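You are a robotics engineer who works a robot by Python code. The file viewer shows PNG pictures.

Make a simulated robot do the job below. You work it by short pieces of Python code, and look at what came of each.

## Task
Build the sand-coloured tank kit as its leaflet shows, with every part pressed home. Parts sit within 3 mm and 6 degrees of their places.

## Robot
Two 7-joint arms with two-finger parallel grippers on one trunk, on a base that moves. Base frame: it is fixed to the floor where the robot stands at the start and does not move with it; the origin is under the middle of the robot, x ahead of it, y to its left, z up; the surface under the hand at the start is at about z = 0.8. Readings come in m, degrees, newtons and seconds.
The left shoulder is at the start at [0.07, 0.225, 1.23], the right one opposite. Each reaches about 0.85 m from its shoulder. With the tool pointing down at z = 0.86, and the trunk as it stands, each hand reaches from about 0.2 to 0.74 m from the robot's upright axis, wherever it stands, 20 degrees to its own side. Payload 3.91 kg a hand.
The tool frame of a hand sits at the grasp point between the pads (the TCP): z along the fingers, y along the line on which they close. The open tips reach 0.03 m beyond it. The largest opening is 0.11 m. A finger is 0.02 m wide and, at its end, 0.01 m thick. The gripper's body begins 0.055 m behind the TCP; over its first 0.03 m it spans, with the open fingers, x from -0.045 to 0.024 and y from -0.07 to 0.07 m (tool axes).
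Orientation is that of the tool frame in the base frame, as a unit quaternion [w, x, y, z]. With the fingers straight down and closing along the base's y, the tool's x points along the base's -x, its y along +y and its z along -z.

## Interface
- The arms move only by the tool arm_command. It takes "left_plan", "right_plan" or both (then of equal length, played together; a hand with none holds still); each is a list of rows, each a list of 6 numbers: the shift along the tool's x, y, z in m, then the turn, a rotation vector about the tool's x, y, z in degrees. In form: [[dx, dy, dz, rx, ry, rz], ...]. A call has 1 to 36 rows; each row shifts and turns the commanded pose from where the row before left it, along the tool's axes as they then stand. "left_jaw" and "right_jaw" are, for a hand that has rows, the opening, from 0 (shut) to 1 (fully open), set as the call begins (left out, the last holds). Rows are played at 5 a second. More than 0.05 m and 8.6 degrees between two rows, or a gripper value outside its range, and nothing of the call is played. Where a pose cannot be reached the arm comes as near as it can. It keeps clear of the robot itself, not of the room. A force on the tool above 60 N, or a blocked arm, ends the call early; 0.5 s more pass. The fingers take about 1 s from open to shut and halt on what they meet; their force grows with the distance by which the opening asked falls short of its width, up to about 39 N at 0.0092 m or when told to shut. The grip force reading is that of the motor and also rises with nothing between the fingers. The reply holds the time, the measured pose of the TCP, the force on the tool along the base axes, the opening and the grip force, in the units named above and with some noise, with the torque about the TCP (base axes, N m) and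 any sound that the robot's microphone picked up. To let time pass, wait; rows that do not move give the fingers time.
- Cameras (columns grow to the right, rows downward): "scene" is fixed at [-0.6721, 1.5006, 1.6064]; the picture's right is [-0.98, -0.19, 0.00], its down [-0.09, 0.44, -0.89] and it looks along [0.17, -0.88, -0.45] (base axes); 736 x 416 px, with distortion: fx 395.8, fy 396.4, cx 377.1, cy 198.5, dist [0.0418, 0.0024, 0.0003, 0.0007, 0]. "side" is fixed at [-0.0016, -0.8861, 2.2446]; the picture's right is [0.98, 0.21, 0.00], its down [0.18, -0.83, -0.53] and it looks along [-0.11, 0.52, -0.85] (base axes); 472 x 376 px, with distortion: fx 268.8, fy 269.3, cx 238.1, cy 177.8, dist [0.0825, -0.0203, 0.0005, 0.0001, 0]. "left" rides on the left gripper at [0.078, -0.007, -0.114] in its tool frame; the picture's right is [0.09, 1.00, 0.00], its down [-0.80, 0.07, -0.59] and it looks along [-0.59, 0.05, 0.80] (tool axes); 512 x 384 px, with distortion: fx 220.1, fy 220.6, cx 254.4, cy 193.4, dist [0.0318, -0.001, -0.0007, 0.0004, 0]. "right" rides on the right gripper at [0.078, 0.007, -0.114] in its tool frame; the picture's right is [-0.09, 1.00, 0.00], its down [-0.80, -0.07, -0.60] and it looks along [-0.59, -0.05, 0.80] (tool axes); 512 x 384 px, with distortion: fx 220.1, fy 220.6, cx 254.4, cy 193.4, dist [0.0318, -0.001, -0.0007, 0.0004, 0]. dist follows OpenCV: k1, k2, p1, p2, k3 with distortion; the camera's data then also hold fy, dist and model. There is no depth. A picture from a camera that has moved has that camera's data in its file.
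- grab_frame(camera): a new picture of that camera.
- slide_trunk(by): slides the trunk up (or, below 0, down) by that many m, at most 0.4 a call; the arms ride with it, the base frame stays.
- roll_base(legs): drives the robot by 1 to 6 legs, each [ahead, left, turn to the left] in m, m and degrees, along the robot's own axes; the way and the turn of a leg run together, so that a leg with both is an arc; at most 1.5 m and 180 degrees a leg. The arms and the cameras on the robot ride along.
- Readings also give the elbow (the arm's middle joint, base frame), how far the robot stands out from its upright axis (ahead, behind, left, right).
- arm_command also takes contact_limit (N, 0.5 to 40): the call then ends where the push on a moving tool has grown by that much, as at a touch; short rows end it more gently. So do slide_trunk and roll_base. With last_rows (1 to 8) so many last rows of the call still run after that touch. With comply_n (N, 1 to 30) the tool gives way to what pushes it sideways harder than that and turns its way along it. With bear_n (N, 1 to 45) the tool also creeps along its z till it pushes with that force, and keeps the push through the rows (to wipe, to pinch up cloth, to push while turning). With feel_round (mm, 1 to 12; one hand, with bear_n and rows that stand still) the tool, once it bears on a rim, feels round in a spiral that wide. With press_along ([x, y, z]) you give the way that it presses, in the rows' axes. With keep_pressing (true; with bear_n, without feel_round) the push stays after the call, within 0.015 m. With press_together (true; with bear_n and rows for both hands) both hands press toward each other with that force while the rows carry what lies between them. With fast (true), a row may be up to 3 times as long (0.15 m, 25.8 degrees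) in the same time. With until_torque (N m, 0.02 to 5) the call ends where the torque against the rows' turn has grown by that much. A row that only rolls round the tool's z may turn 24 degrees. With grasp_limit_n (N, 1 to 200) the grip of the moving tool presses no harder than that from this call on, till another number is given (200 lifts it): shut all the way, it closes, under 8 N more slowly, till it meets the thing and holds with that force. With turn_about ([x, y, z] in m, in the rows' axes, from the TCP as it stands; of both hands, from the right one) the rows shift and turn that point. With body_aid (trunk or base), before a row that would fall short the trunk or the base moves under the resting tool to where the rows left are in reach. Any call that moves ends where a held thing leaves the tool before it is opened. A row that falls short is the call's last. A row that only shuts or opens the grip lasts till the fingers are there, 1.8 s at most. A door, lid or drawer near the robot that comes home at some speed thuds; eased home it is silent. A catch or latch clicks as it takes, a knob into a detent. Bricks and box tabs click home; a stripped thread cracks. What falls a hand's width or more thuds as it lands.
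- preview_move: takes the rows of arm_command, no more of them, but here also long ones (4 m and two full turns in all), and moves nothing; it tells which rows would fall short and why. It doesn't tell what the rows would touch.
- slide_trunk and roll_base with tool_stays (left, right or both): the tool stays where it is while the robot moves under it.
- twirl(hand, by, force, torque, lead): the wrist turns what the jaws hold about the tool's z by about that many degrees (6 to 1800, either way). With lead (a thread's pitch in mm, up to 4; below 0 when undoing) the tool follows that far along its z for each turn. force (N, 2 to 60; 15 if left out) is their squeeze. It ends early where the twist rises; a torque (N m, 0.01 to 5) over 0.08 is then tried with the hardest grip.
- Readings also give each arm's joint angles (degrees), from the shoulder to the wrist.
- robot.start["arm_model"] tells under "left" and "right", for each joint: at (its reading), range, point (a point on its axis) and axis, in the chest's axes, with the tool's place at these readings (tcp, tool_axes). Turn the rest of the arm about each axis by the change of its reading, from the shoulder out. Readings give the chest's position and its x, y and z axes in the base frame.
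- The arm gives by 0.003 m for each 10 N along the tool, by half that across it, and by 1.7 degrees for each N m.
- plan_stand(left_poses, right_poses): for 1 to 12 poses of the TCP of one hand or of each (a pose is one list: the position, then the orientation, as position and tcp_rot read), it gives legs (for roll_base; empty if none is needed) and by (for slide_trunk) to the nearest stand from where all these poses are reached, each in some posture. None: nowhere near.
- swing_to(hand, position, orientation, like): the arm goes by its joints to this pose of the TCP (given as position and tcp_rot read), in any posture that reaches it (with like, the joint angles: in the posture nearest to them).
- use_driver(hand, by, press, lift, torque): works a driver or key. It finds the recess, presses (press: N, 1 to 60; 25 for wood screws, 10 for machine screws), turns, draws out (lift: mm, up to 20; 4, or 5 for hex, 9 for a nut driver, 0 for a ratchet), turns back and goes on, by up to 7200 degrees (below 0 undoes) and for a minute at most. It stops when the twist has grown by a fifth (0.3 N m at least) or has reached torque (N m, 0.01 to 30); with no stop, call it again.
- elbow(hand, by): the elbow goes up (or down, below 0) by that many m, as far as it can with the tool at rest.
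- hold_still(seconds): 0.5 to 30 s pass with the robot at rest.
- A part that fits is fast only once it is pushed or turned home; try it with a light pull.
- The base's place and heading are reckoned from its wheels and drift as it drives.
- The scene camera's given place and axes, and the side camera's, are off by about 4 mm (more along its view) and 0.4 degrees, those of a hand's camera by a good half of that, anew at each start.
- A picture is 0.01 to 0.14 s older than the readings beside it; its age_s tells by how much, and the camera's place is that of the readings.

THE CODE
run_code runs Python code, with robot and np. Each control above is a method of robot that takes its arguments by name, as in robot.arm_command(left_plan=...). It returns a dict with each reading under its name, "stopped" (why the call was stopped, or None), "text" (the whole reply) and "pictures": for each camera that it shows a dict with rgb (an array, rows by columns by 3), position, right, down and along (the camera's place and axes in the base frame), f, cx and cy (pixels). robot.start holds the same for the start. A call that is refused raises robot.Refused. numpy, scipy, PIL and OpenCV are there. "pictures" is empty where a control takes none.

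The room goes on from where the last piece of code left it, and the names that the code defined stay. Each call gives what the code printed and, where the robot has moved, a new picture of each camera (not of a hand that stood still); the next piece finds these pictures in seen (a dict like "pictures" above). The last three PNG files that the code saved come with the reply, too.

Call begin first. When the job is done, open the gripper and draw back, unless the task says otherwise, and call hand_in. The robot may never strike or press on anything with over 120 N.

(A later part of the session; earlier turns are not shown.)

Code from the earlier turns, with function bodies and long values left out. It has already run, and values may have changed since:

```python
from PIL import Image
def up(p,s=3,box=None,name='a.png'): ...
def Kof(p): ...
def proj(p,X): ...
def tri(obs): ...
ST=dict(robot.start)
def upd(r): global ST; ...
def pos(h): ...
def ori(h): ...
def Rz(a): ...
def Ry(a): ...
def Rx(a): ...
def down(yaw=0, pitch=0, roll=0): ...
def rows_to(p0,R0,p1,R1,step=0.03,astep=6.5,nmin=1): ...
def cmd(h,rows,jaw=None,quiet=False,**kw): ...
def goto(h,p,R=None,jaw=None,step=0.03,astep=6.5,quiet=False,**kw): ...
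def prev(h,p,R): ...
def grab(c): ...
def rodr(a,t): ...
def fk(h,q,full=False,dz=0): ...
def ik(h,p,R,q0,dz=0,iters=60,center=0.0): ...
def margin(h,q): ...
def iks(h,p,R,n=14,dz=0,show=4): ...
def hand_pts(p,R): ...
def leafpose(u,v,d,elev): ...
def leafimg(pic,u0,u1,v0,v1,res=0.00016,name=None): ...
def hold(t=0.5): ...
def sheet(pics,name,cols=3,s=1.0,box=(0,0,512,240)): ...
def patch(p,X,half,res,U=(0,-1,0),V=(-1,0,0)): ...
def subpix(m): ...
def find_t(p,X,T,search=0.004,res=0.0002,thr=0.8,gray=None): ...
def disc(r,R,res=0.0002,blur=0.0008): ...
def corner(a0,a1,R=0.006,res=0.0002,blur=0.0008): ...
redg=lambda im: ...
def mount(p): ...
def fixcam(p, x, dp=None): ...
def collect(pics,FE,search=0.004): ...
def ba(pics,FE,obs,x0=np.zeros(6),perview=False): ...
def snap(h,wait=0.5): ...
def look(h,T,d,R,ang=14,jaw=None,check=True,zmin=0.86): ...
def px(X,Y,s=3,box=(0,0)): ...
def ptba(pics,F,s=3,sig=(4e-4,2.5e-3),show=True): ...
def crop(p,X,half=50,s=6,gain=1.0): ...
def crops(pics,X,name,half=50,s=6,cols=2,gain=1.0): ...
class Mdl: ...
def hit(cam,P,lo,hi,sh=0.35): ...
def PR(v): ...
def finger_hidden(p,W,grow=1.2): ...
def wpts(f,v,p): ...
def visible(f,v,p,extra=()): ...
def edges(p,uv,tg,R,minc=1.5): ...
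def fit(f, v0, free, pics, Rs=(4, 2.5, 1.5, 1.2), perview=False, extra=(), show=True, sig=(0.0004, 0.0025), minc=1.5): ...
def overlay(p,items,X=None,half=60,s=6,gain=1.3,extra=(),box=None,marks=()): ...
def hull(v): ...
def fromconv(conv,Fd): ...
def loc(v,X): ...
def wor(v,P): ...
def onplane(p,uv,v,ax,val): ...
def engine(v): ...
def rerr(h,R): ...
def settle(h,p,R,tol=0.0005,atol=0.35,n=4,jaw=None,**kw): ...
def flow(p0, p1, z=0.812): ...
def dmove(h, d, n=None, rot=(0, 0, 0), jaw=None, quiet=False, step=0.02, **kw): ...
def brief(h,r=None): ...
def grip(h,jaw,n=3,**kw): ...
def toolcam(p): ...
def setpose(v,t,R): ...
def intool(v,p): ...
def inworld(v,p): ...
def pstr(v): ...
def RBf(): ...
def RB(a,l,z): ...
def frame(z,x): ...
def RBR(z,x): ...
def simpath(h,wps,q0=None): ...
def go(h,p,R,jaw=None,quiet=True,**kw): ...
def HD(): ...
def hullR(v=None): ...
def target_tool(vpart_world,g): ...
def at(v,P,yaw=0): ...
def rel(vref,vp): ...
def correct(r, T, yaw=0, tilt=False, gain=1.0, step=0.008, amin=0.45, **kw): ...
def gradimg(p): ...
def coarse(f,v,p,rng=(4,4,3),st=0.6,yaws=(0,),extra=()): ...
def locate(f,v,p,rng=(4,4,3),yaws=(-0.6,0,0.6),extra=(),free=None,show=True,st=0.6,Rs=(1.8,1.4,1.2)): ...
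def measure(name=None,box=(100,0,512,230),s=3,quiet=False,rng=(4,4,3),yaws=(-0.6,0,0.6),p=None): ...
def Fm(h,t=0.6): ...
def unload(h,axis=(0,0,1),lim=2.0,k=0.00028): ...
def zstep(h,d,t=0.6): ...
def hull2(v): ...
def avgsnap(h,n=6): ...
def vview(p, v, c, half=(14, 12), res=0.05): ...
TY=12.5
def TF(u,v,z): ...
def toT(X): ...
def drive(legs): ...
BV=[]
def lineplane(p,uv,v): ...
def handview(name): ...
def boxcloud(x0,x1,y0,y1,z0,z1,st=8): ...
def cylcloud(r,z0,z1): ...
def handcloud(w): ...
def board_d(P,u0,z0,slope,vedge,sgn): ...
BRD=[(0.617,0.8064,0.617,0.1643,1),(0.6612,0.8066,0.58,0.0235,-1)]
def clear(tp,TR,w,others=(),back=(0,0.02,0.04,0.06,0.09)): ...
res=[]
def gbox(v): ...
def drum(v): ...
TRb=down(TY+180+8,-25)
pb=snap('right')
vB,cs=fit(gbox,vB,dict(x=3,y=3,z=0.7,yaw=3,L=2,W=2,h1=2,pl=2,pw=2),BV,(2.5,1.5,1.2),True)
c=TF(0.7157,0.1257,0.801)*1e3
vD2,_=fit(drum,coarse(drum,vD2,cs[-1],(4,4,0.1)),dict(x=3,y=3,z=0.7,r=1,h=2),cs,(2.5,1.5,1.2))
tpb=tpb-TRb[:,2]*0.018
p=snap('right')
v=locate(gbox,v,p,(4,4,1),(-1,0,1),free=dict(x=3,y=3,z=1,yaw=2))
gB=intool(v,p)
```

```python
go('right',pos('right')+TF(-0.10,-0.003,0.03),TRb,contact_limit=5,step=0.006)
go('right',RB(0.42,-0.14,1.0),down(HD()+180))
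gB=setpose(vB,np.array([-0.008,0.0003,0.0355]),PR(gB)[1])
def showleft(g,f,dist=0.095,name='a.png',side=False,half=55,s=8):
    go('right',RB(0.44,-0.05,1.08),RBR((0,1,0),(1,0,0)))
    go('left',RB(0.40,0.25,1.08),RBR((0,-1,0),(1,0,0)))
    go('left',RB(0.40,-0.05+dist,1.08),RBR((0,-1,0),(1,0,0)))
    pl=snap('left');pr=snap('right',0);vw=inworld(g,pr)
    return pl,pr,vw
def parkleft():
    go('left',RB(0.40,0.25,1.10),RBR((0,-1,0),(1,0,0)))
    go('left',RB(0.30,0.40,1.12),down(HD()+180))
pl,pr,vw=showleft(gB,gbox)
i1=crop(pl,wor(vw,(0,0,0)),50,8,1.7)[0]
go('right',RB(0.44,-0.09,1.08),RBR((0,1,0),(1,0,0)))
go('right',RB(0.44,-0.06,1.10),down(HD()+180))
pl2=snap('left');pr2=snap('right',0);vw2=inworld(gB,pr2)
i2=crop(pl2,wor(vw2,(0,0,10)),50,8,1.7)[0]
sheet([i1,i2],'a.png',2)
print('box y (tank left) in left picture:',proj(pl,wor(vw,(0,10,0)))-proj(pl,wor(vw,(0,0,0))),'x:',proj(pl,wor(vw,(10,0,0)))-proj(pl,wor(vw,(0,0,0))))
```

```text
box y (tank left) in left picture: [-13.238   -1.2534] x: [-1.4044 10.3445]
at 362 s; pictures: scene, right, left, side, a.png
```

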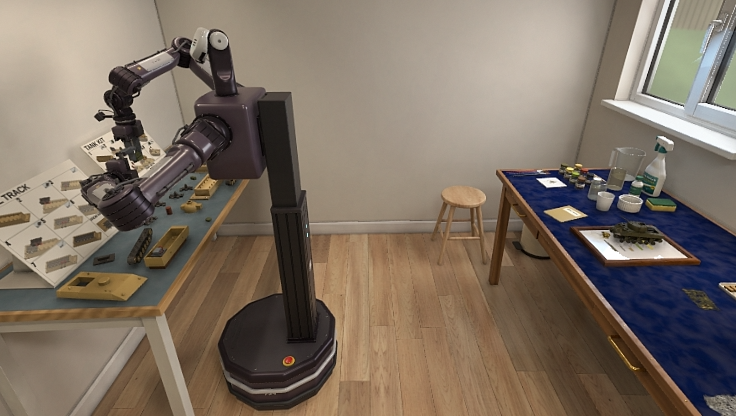

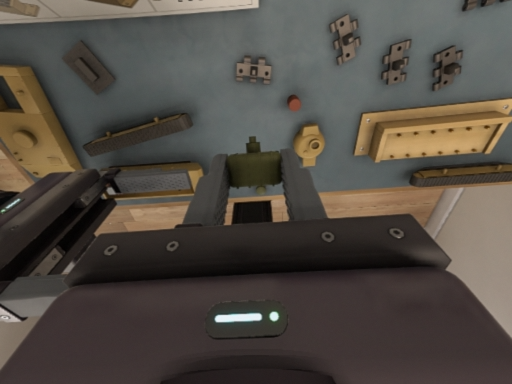

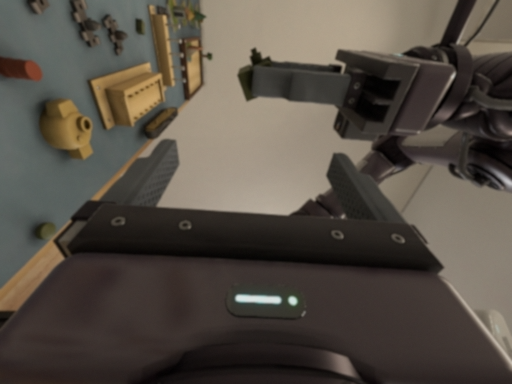

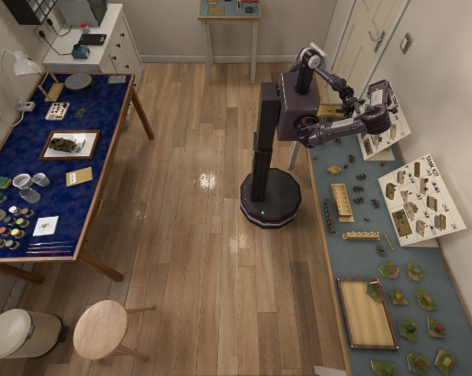

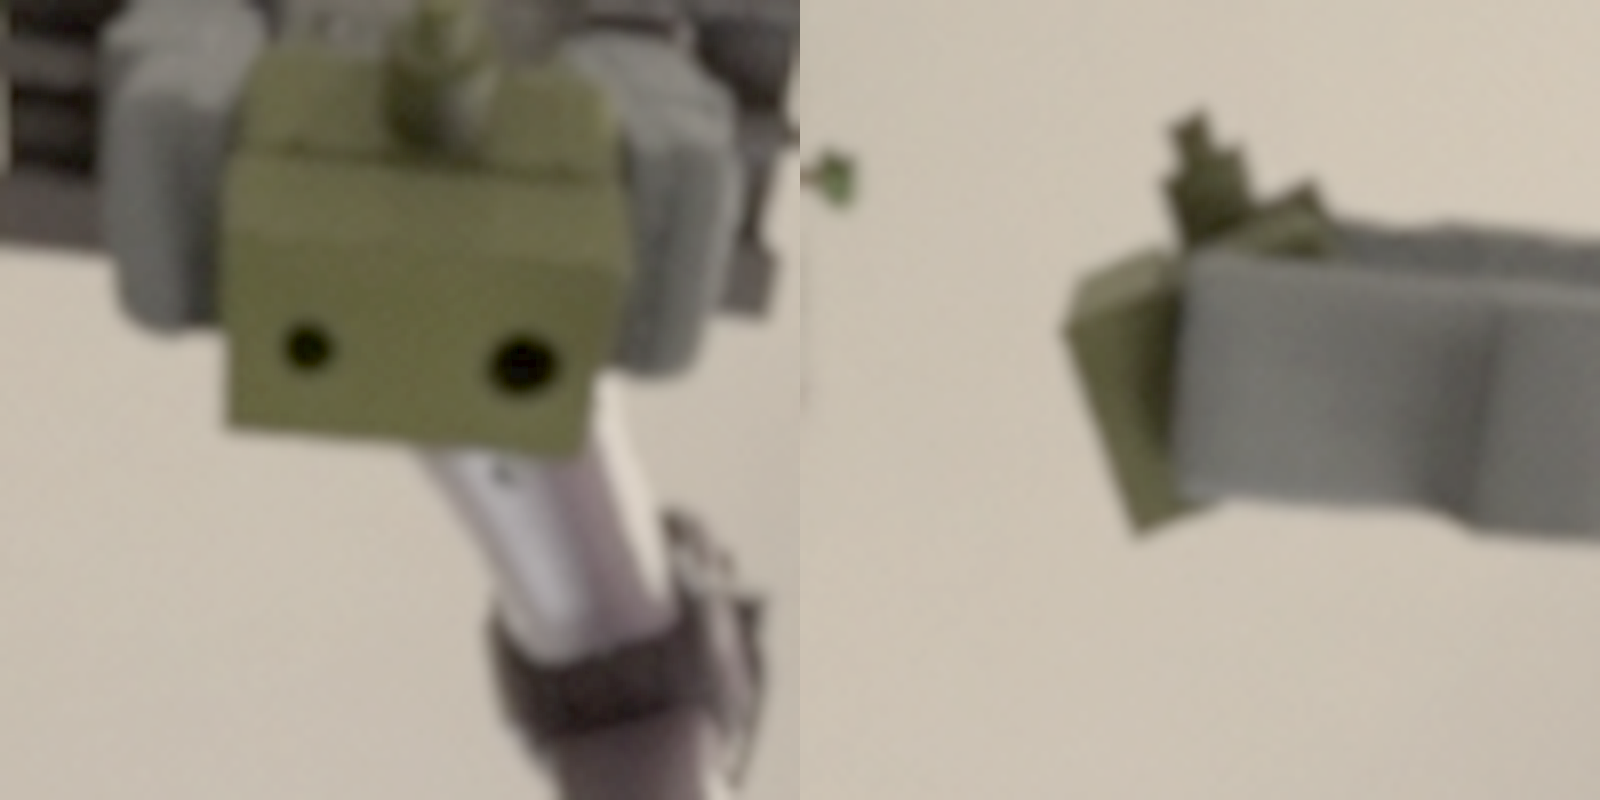

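```python
go('right',RB(0.44,-0.16,1.06),down(HD()+180))
parkleft()
TRs=down(TY+188,-25)
tp=TF(0.41,0.215,0.801)-TRs@np.array([-0.008,0,0.0355])
go('right',tp+[0,0,0.06],TRs)
p=snap('right')
Image.fromarray(overlay(p,[],box=(0,0,512,240),s=3,marks=[TF(0.41,0.215,0.801)])).save('a.png')
go('right',tp+[0,0,0.012],TRs,contact_limit=4)
dmove('right',(0,0,-0.02),14,contact_limit=3)
```

```text
right p=[0.3488 0.2936 0.8392] z=[ 0.398  0.145 -0.906] yaw=200.3 F=[-0.1, -0.3, -0.4] M=[0.0, -0.05, -0.01] w=0.0359 gf=14.6 | stopped in row 11 (right hand): the force on the tool changed by as much as was asked; the commanded pose now lies on the row's line, as far along as the tool got
at 377 s; pictures: scene, right, left, side, a.png
```

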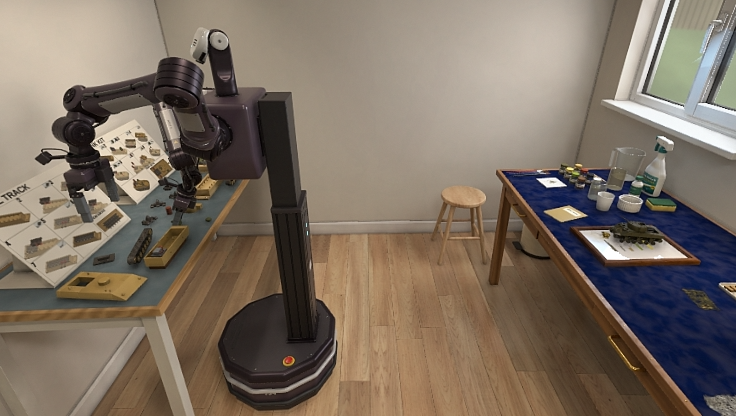

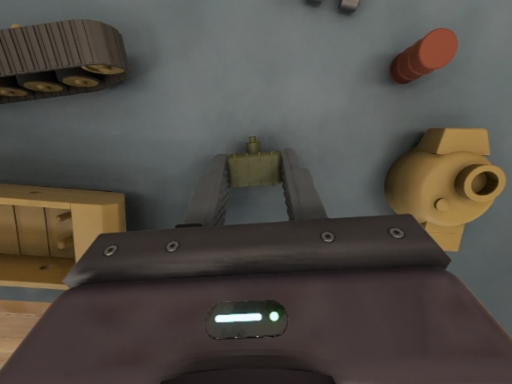

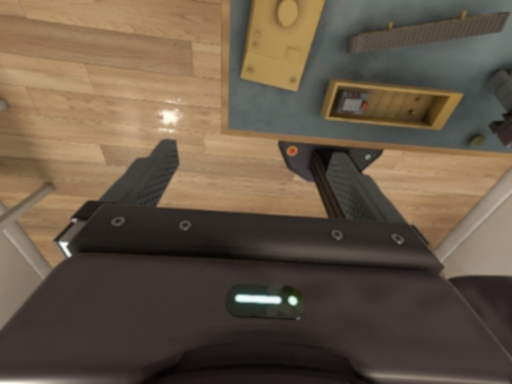

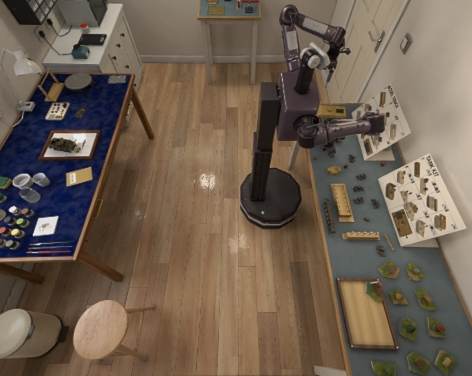

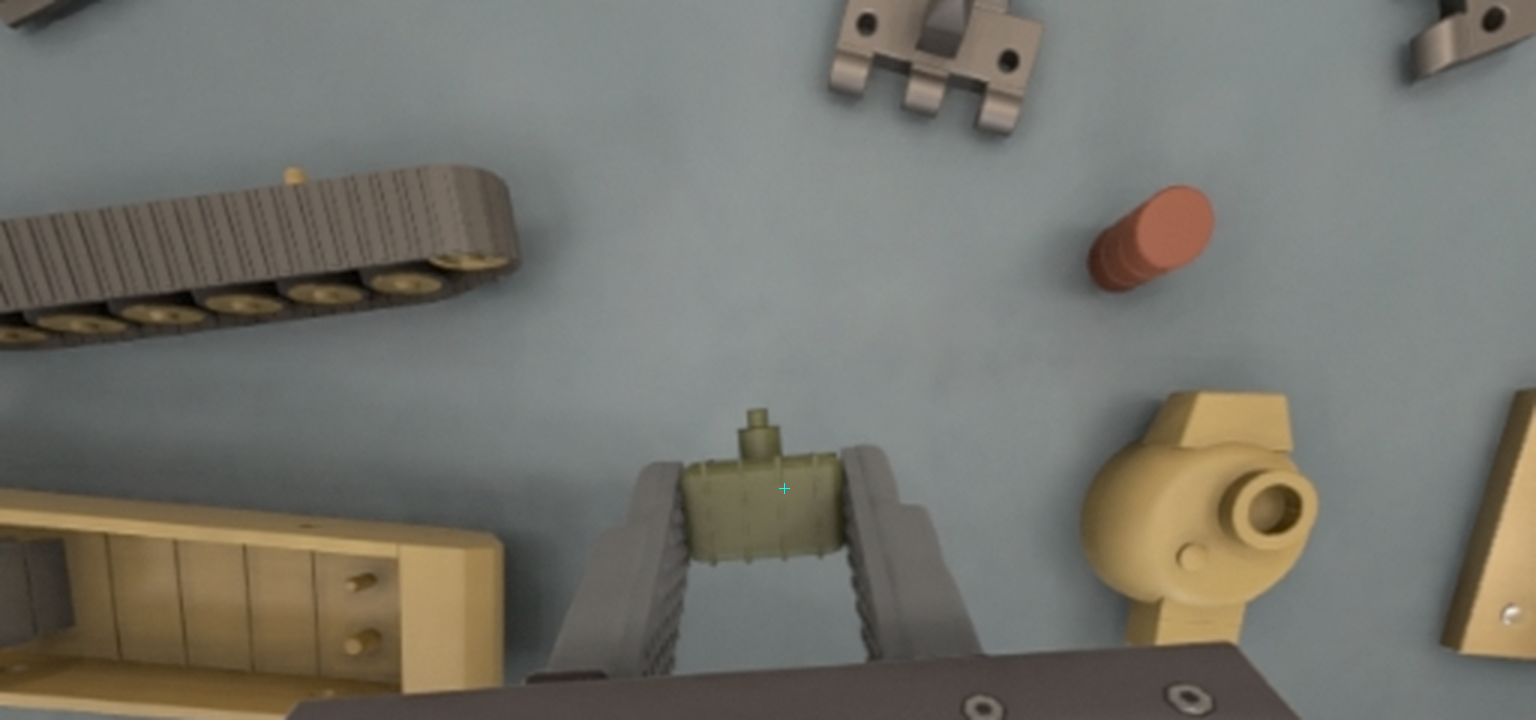

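```python
grip('right',0.05/0.11,5)
pB=snap('right');vB=inworld(dict(gB),pB)
cmd('right',[[0,0,-0.01,0,0,0]]*7,quiet=True)
res=[]
for yw in range(-10,95,10):
    for pt in range(10,61,10):
      for dep in (0.018,0.024):
        TR=down(TY+180+yw,-pt);tp=TF(0.7158,0.126,0.820)-TR[:,2]*dep
        res.append((round(clear(tp,TR,0.032),4),yw,pt,dep))
print('drum',sorted(res,reverse=True)[:10])
```

```text
right p=[0.3485 0.2933 0.8388] z=[ 0.398  0.145 -0.906] yaw=200.3 F=[0.4, -0.4, 0.2] M=[0.01, 0.02, 0.01] w=0.0496 gf=0.1
drum [(np.float64(0.0164), 30, 50, 0.024), (np.float64(0.0136), 30, 50, 0.018), (np.float64(0.0109), 30, 40, 0.024), (np.float64(0.0109), 20, 50, 0.024), (np.float64(0.0108), 40, 40, 0.024), (np.float64(0.0104), 40, 40, 0.018), (np.float64(0.0096), 40, 30, 0.024), (np.float64(0.0087), 50, 30, 0.024), (np.float64(0.0067), 50, 30, 0.018), (np.float64(0.0057), 40, 50, 0.024)]
at 381 s; pictures: scene, right, side
```

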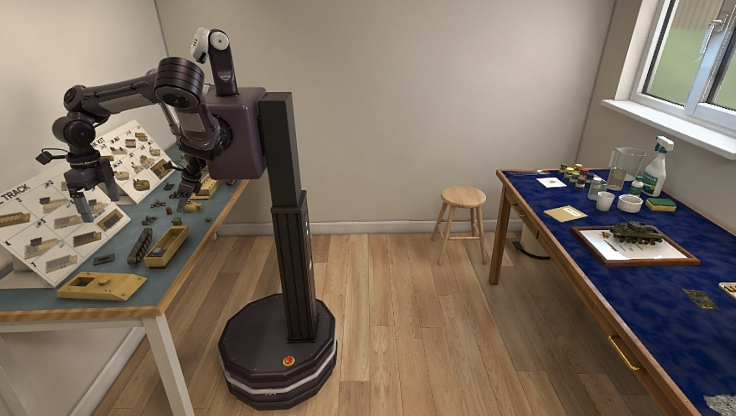

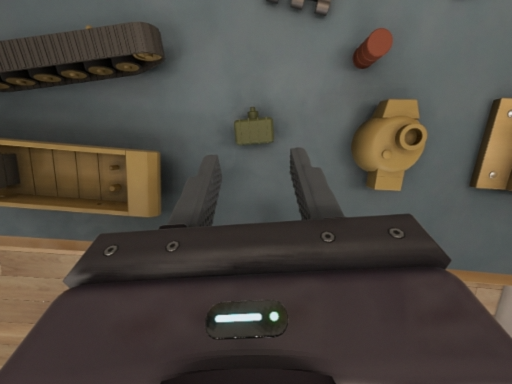

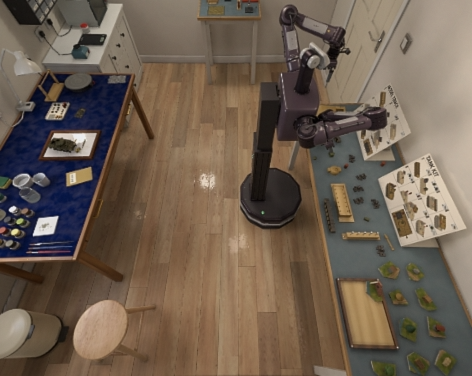

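```python
TRd=down(TY+210,-48);cd=wor(vD2,(0,0,0));cd[2]=0.819;tpd=cd-TRd[:,2]*0.021
print(clear(tpd,TRd,0.034,back=(0,0.02,0.04,0.06,0.09,0.12)))
go('right',pos('right')+[0,0,0.05],ori('right'))
go('right',tpd-TRd[:,2]*0.12,TRd,jaw=0.034/0.11)
go('right',tpd-TRd[:,2]*0.045,TRd,contact_limit=4,step=0.005)
p=snap('right');v=locate(drum,vD2,p,(5,5,0.1),(0,),free=dict(x=3,y=3,z=0.7));print(pstr(intool(v,p)))
Image.fromarray(overlay(p,[(drum,v)],box=(0,0,512,240),s=3)).save('a.png')
```

```text
0.014513475356921856
n 53 med px 0.12 x=671.98(0.16) y=278.08(0.17) z=802.70(0.49)
x=-12.65 y=-0.13 z=75.62 yaw=53.70 pitch=-33.23 roll=143.11
at 389 s; pictures: scene, right, side, a.png
```

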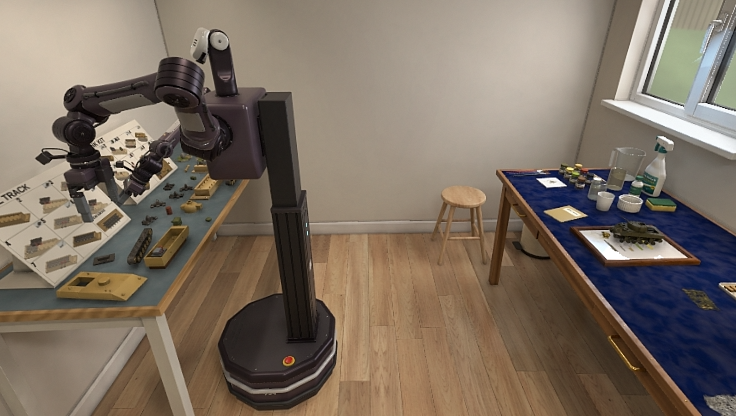

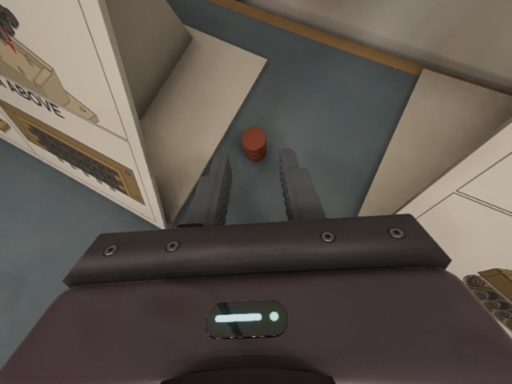

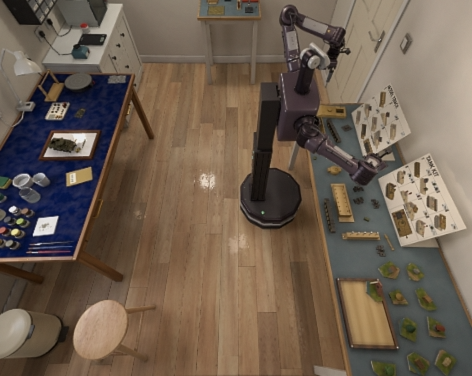

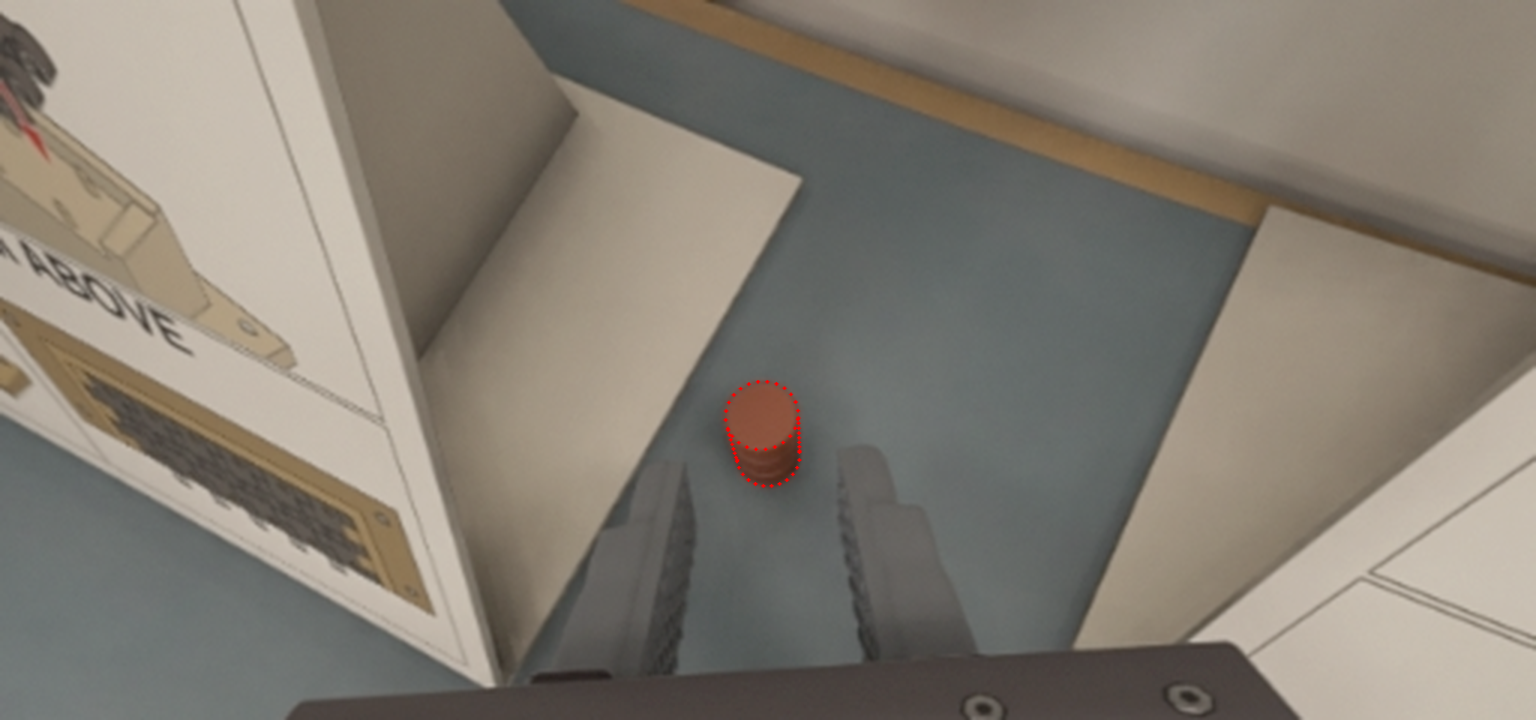

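```python
cd=wor(v,(0,0,0));cd[2]=0.8205;tpd=cd-TRd[:,2]*0.021
go('right',tpd,TRd,contact_limit=4,step=0.004)
grip('right',0.0,6,grasp_limit_n=15)
p=snap('right');v=locate(drum,dict(v,z=801),p,(4,4,0.1),(0,),free=dict(x=3,y=3,z=0.7));gD=intool(v,p);print(pstr(gD));zpick=pos('right')[2]
dmove('right',(0,0,0.006),3,quiet=True)
cmd('right',[[0,0,-0.005,0,0,0]]*24,contact_limit=5)
go('right',RB(0.42,-0.14,1.0),down(HD()+180))
go('right',RB(0.44,-0.05,1.08),RBR((0.45,1,0),(1,0,0)))
go('left',RB(0.40,0.25,1.08),RBR((0,-1,0),(1,0,0)))
go('left',RB(0.38,0.07,1.08),RBR((0,-1,0),(1,0,0)))
pl=snap('left');pr=snap('right',0);vw=inworld(gD,pr)
Image.fromarray(crop(pl,wor(vw,(0,0,0)),40,10,1.7)[0]).save('a.png')
```

```text
right p=[0.6592 0.266  0.8353] z=[ 0.55   0.502 -0.668] yaw=222.5 F=[-0.2, 0.3, 0.9] M=[-0.04, 0.0, 0.0] w=0.0184 gf=13.9
n 23 med px 0.24 x=672.27(0.16) y=278.25(0.19) z=801.34(0.56)
x=-13.32 y=-0.35 z=36.01 yaw=53.86 pitch=-33.46 roll=143.18
right p=[0.5939 0.2063 0.922 ] z=[ 0.55   0.502 -0.668] yaw=222.5 F=[-0.1, -0.6, -0.2] M=[-0.01, -0.01, -0.02] w=0.0184 gf=13.5
at 413 s; pictures: scene, right, left, side, a.png
```

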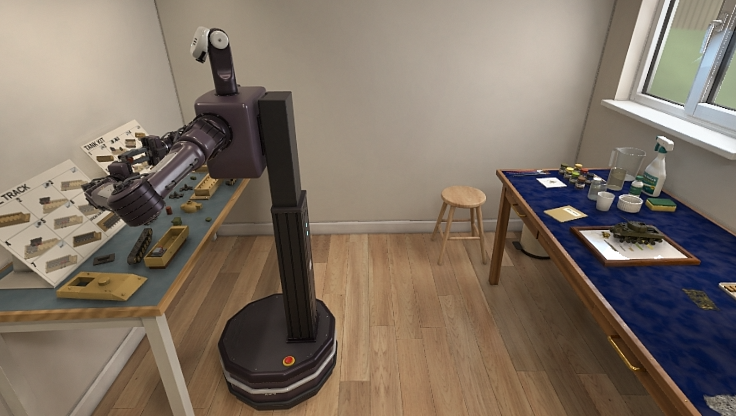

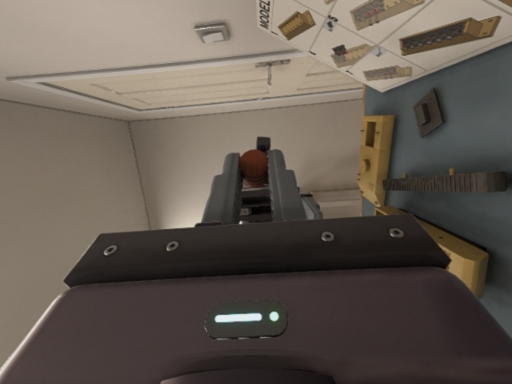

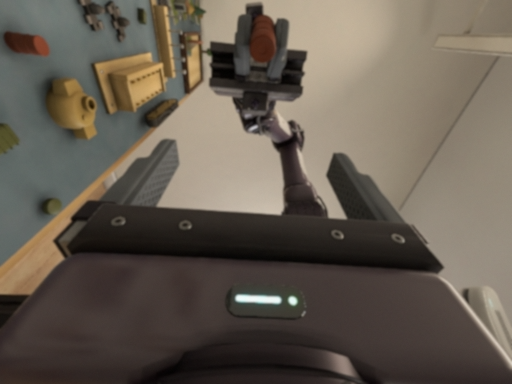

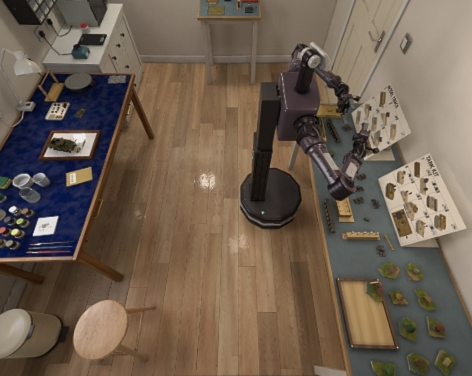

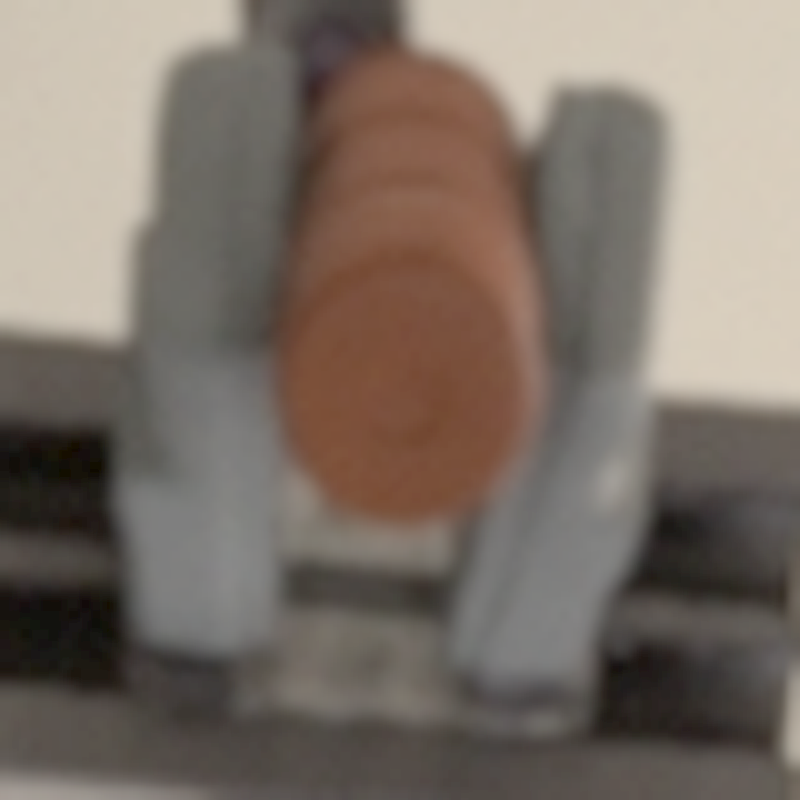

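```python
parkleft()
go('right',RB(0.42,-0.10,1.0),down(HD()+180))
TRs=down(TY+200,-48)
spot=TF(0.55,0.265,0.801)
tp=spot-TRs@PR(gD)[0]
go('right',tp+[0,0,0.05],TRs)
p=snap('right')
Image.fromarray(overlay(p,[],box=(0,0,512,240),s=3,marks=[spot])).save('a.png')
go('right',tp+[0,0,0.010],TRs,contact_limit=4,step=0.005)
dmove('right',(0,0,-0.018),14,contact_limit=2.5);print(zpick)
```

```text
right p=[0.468  0.3674 0.8365] z=[ 0.624  0.397 -0.673] yaw=212.3 F=[0.4, -0.5, 0.8] M=[0.01, -0.01, -0.01] w=0.0184 gf=13.2 | stopped in row 7 (right hand): the force on the tool changed by as much as was asked; the commanded pose now lies on the row's line, as far along as the tool got
0.8353
at 428 s; pictures: scene, right, left, side, a.png
```

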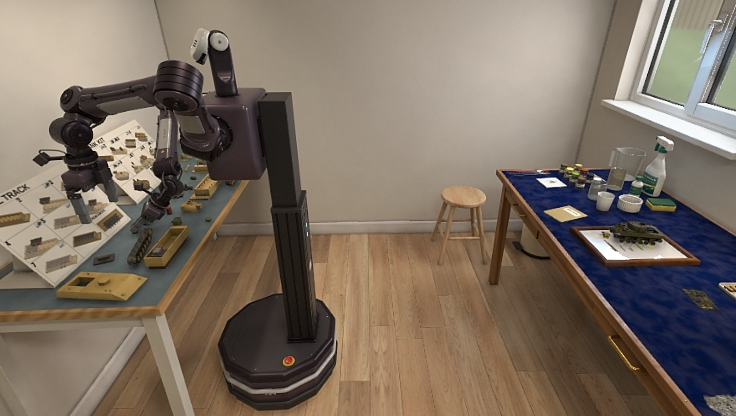

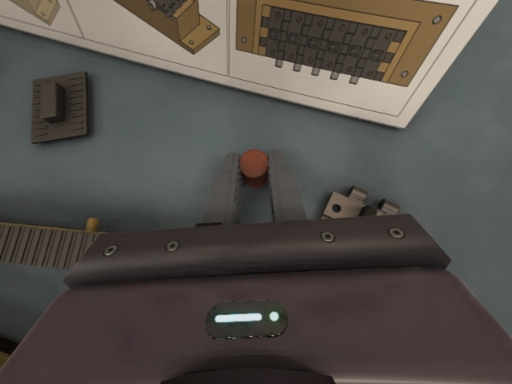

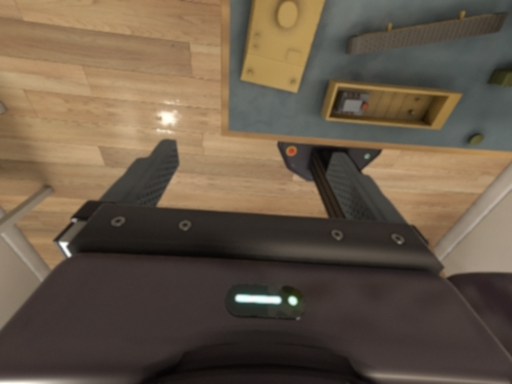

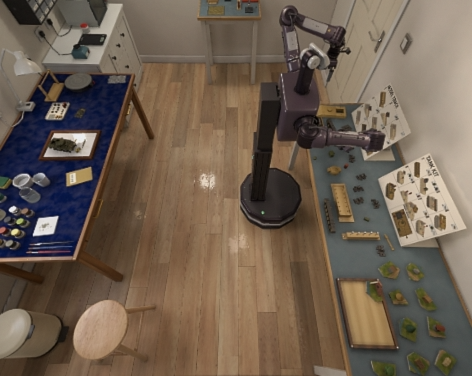

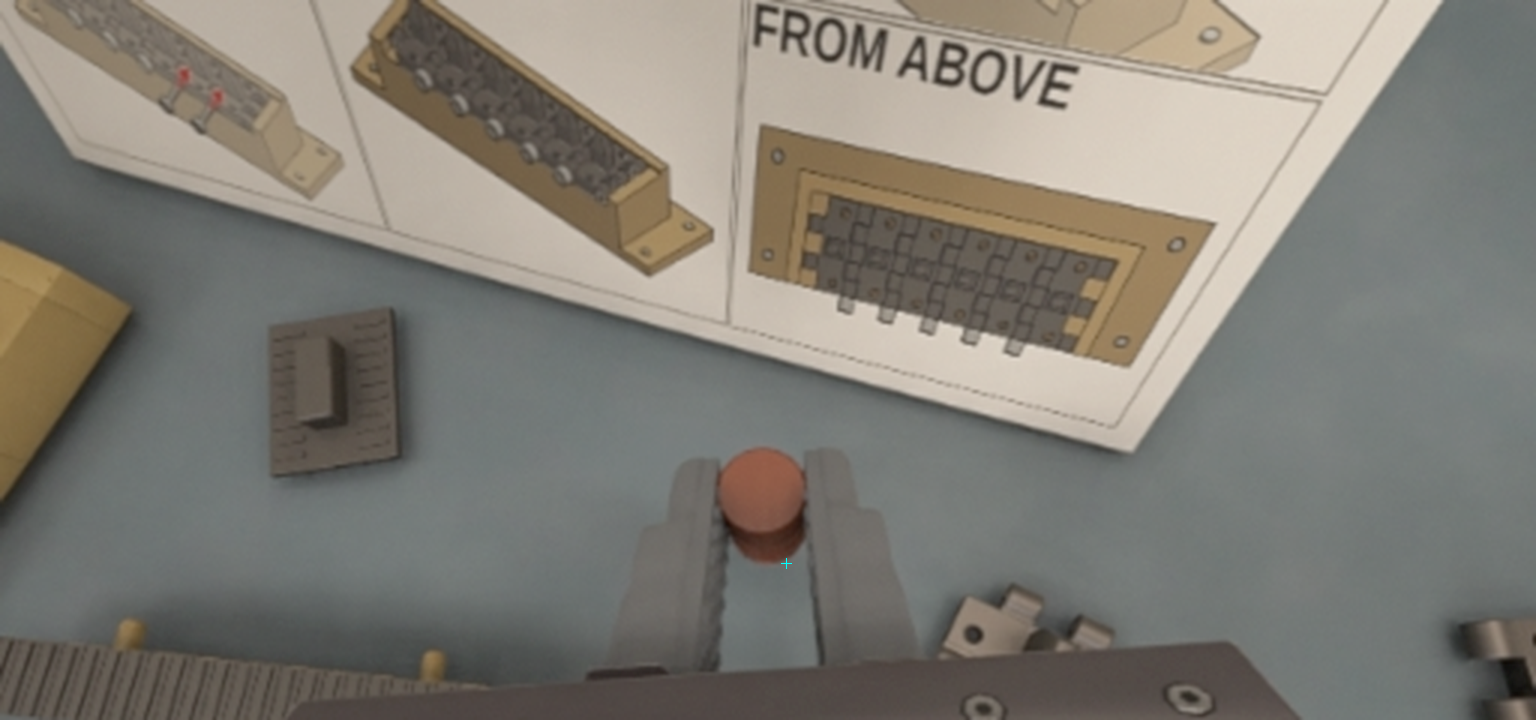

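```python
grip('right',0.032/0.11,5)
p=snap('right');vD2=setpose(vD2,PR(inworld(gD,p))[0],np.eye(3))
cmd('right',[[0,0,-0.005,0,0,0]]*8,quiet=True)
dmove('right',(0,0,0.08),4,quiet=True)
go('right',RB(0.40,-0.08,1.0),down(HD()+180),jaw=0.05/0.11)
drive([[-0.11,0.12,0]])
vB=dict(vB,pitch=0,roll=0,z=801)
Rg=down(vB['yaw']-90)
go('right',wor(vB,(-5,0,0))+[0,0,0.10],Rg)
p=snap('right');v=coarse(gbox,vB,p,(20,20,0.1),1.0,(-3,0,3));v=locate(gbox,v,p,(2,2,1),(-1,0,1),free=dict(x=3,y=3,z=1,yaw=2));print(pstr(v),pstr(vB))
Image.fromarray(overlay(p,[(gbox,v)],box=(0,0,512,240),s=3)).save('a.png')
```

```text
right p=[0.4677 0.3678 0.8363] z=[ 0.628  0.399 -0.668] yaw=212.3 F=[-0.1, -0.3, -0.1] M=[0.01, 0.02, 0.0] w=0.0324 gf=0.1
[-0.1125, 0.3375, 12.4] [-0.0368  0.3538  0.    ] None
n 53 med px 0.52 x=357.07(0.16) y=296.19(0.27) z=801.35(0.66) yaw=-159.86(0.42)
x=357.07 y=296.19 z=801.35 yaw=-159.86 pitch=0.00 roll=0.00 x=355.99 y=295.65 z=801.00 yaw=-159.34 pitch=0.00 roll=0.00
at 441 s; pictures: scene, right, left, side, a.png
```

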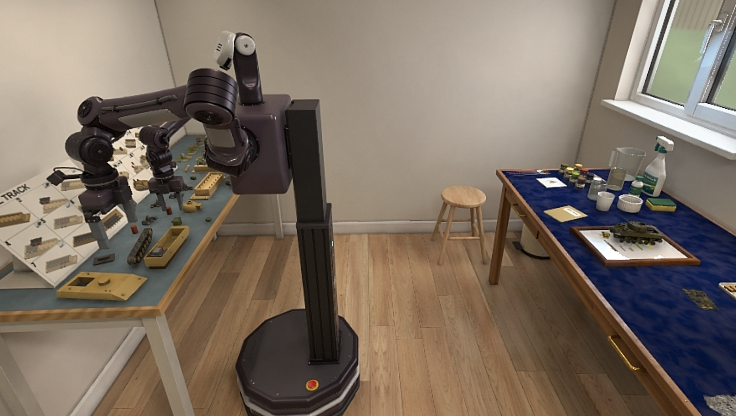

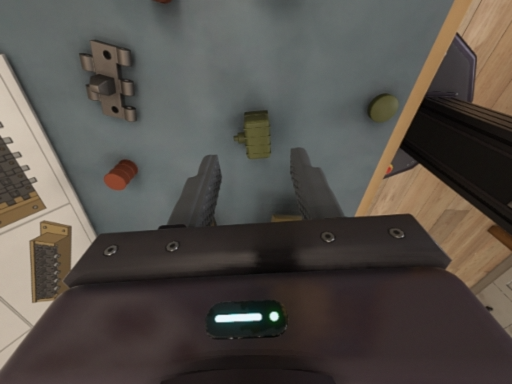

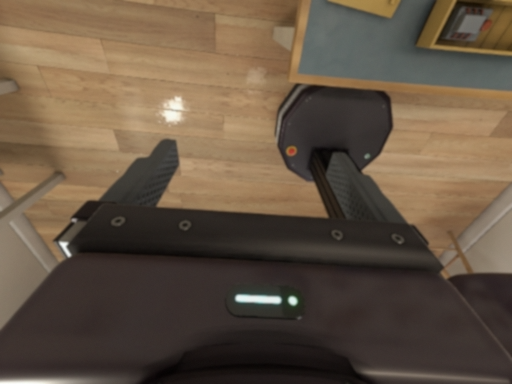

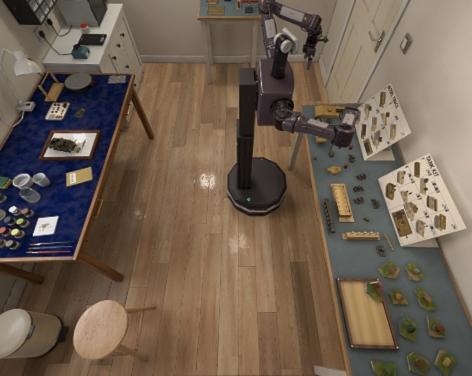

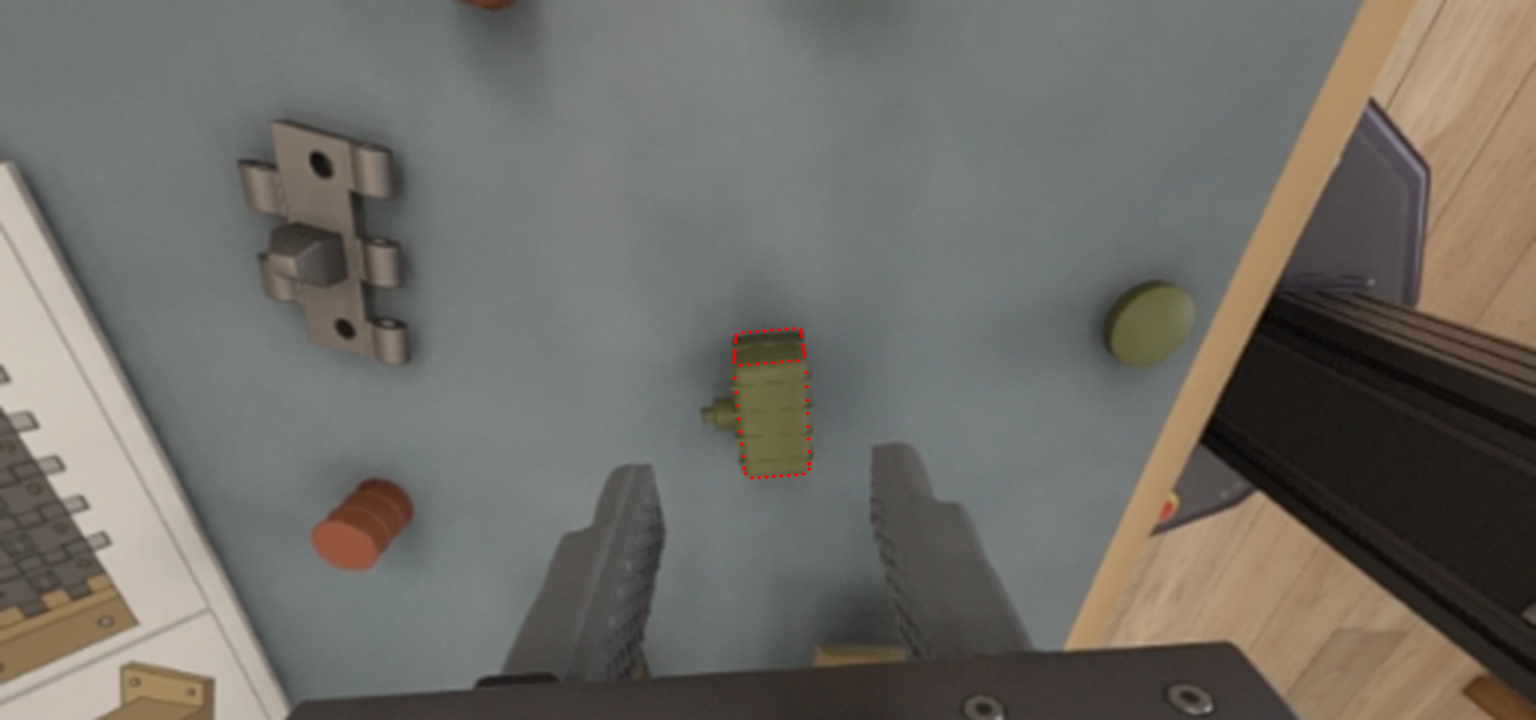

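```python
vB=v;Rg=down(vB['yaw']-90)
c=wor(vB,(-4,0,0));c[2]=0.8395
go('right',c,Rg,contact_limit=4,step=0.006)
p0=snap('right');v=locate(gbox,dict(vB,z=801),p0,(3,3,0.1),(-1,0,1),free=dict(x=3,y=3,z=0.7,yaw=2));print(pstr(intool(v,p0)))
grip('right',0.0,8,grasp_limit_n=12)
p=snap('right');v=locate(gbox,dict(v,z=801),p,(5,5,0.1),(-1,0,1),free=dict(x=3,y=3,z=0.7,yaw=2));gB=intool(v,p);print(pstr(gB))
sheet([overlay(q,[(gbox,v)],wor(v,(0,0,15)),50,7) for q in(p0,p)],'a.png',2)
```

```text
n 47 med px 0.41 x=356.13(0.12) y=296.66(0.25) z=800.74(0.58) yaw=-162.05(0.34)
x=-1.43 y=4.29 z=38.23 yaw=92.18 pitch=0.31 roll=179.73
right p=[0.3611 0.2975 0.8392] z=[ 0.008  0.001 -1.   ] yaw=110.2 F=[-0.1, 0.5, 2.3] M=[0.02, -0.01, 0.0] w=0.0326 gf=11.1
n 44 med px 0.30 x=355.52(0.13) y=297.33(0.25) z=800.62(0.58) yaw=-161.42(0.36)
x=-1.71 y=5.47 z=38.54 yaw=91.61 pitch=0.40 roll=-179.95
at 448 s; pictures: scene, right, side, a.png
```

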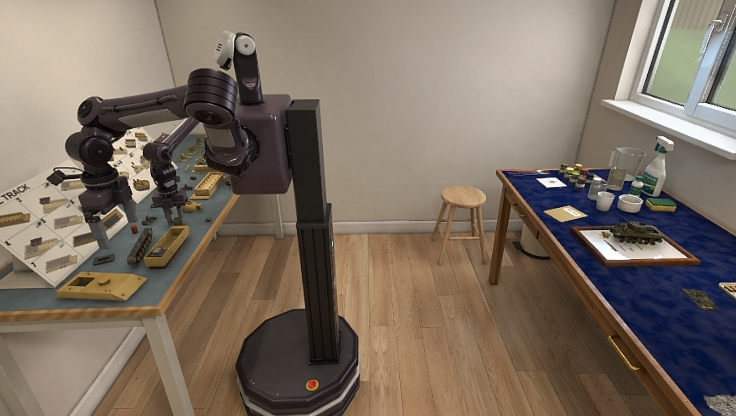

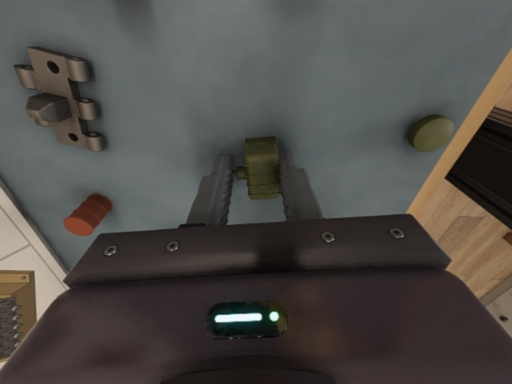

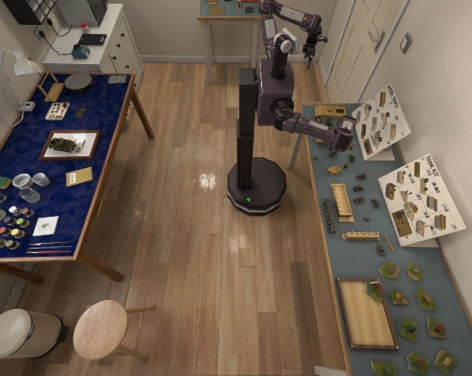

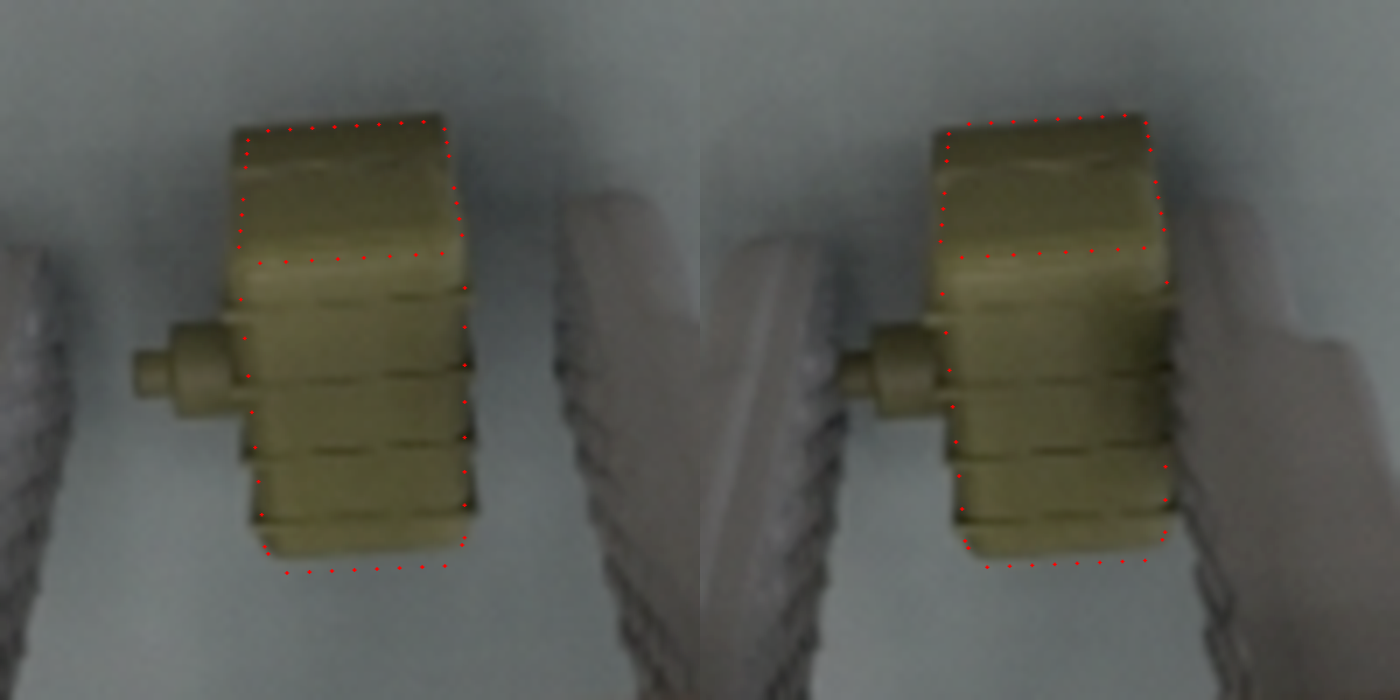

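```python
grip('right',0.0,3,grasp_limit_n=25)
dmove('right',(0,0,0.07),6,quiet=True)
def gbox2(v):
    m=Mdl();a=v['pl']/2;b=18;L=v['L']/2
    m.seg((-a,b,0),(a,b,0),12)
    for x in(-a,a): m.seg((x,b,0),(x,b,10),5,0.15)
    for x in(-L,L): m.seg((x,b-1,13),(x,b-1,24),4,0.15)
    m.cyl((-L-1.5,0,v['hs']),(-L-7,0,v['hs']),v['rs'],5)
    m.block(-L,L,-b,b,0,26)
    return m
p=avgsnap('right',3);tc=toolcam(p)
g=dict(gB,pl=21.5,L=21.5,hs=18.5,rs=4.3,yaw=90,pitch=0,roll=180,z=39,x=-1.3,y=5.0)
g2,_=fit(gbox2,g,dict(x=2,y=2,z=0.5,yaw=0.7,pl=2,L=2,hs=2,rs=1),[tc],(2.5,1.5,1.2))
Image.fromarray(overlay(tc,[(gbox2,g2)],wor(g2,(0,0,15)),50,9,1.6)).save('a.png')
```

```text
right p=[0.361  0.2975 0.8392] z=[ 0.004  0.002 -1.   ] yaw=110.2 F=[-0.3, 0.3, 2.0] M=[0.04, 0.0, -0.04] w=0.0322 gf=22.7
n 40 med px 0.05 x=-1.84(0.21) y=5.02(0.15) z=39.02(0.50) yaw=90.36(0.49) pl=21.43(0.15) L=20.83(0.20) hs=17.12(0.31) rs=4.80(0.07)
at 451 s; pictures: scene, right, side, a.png
```

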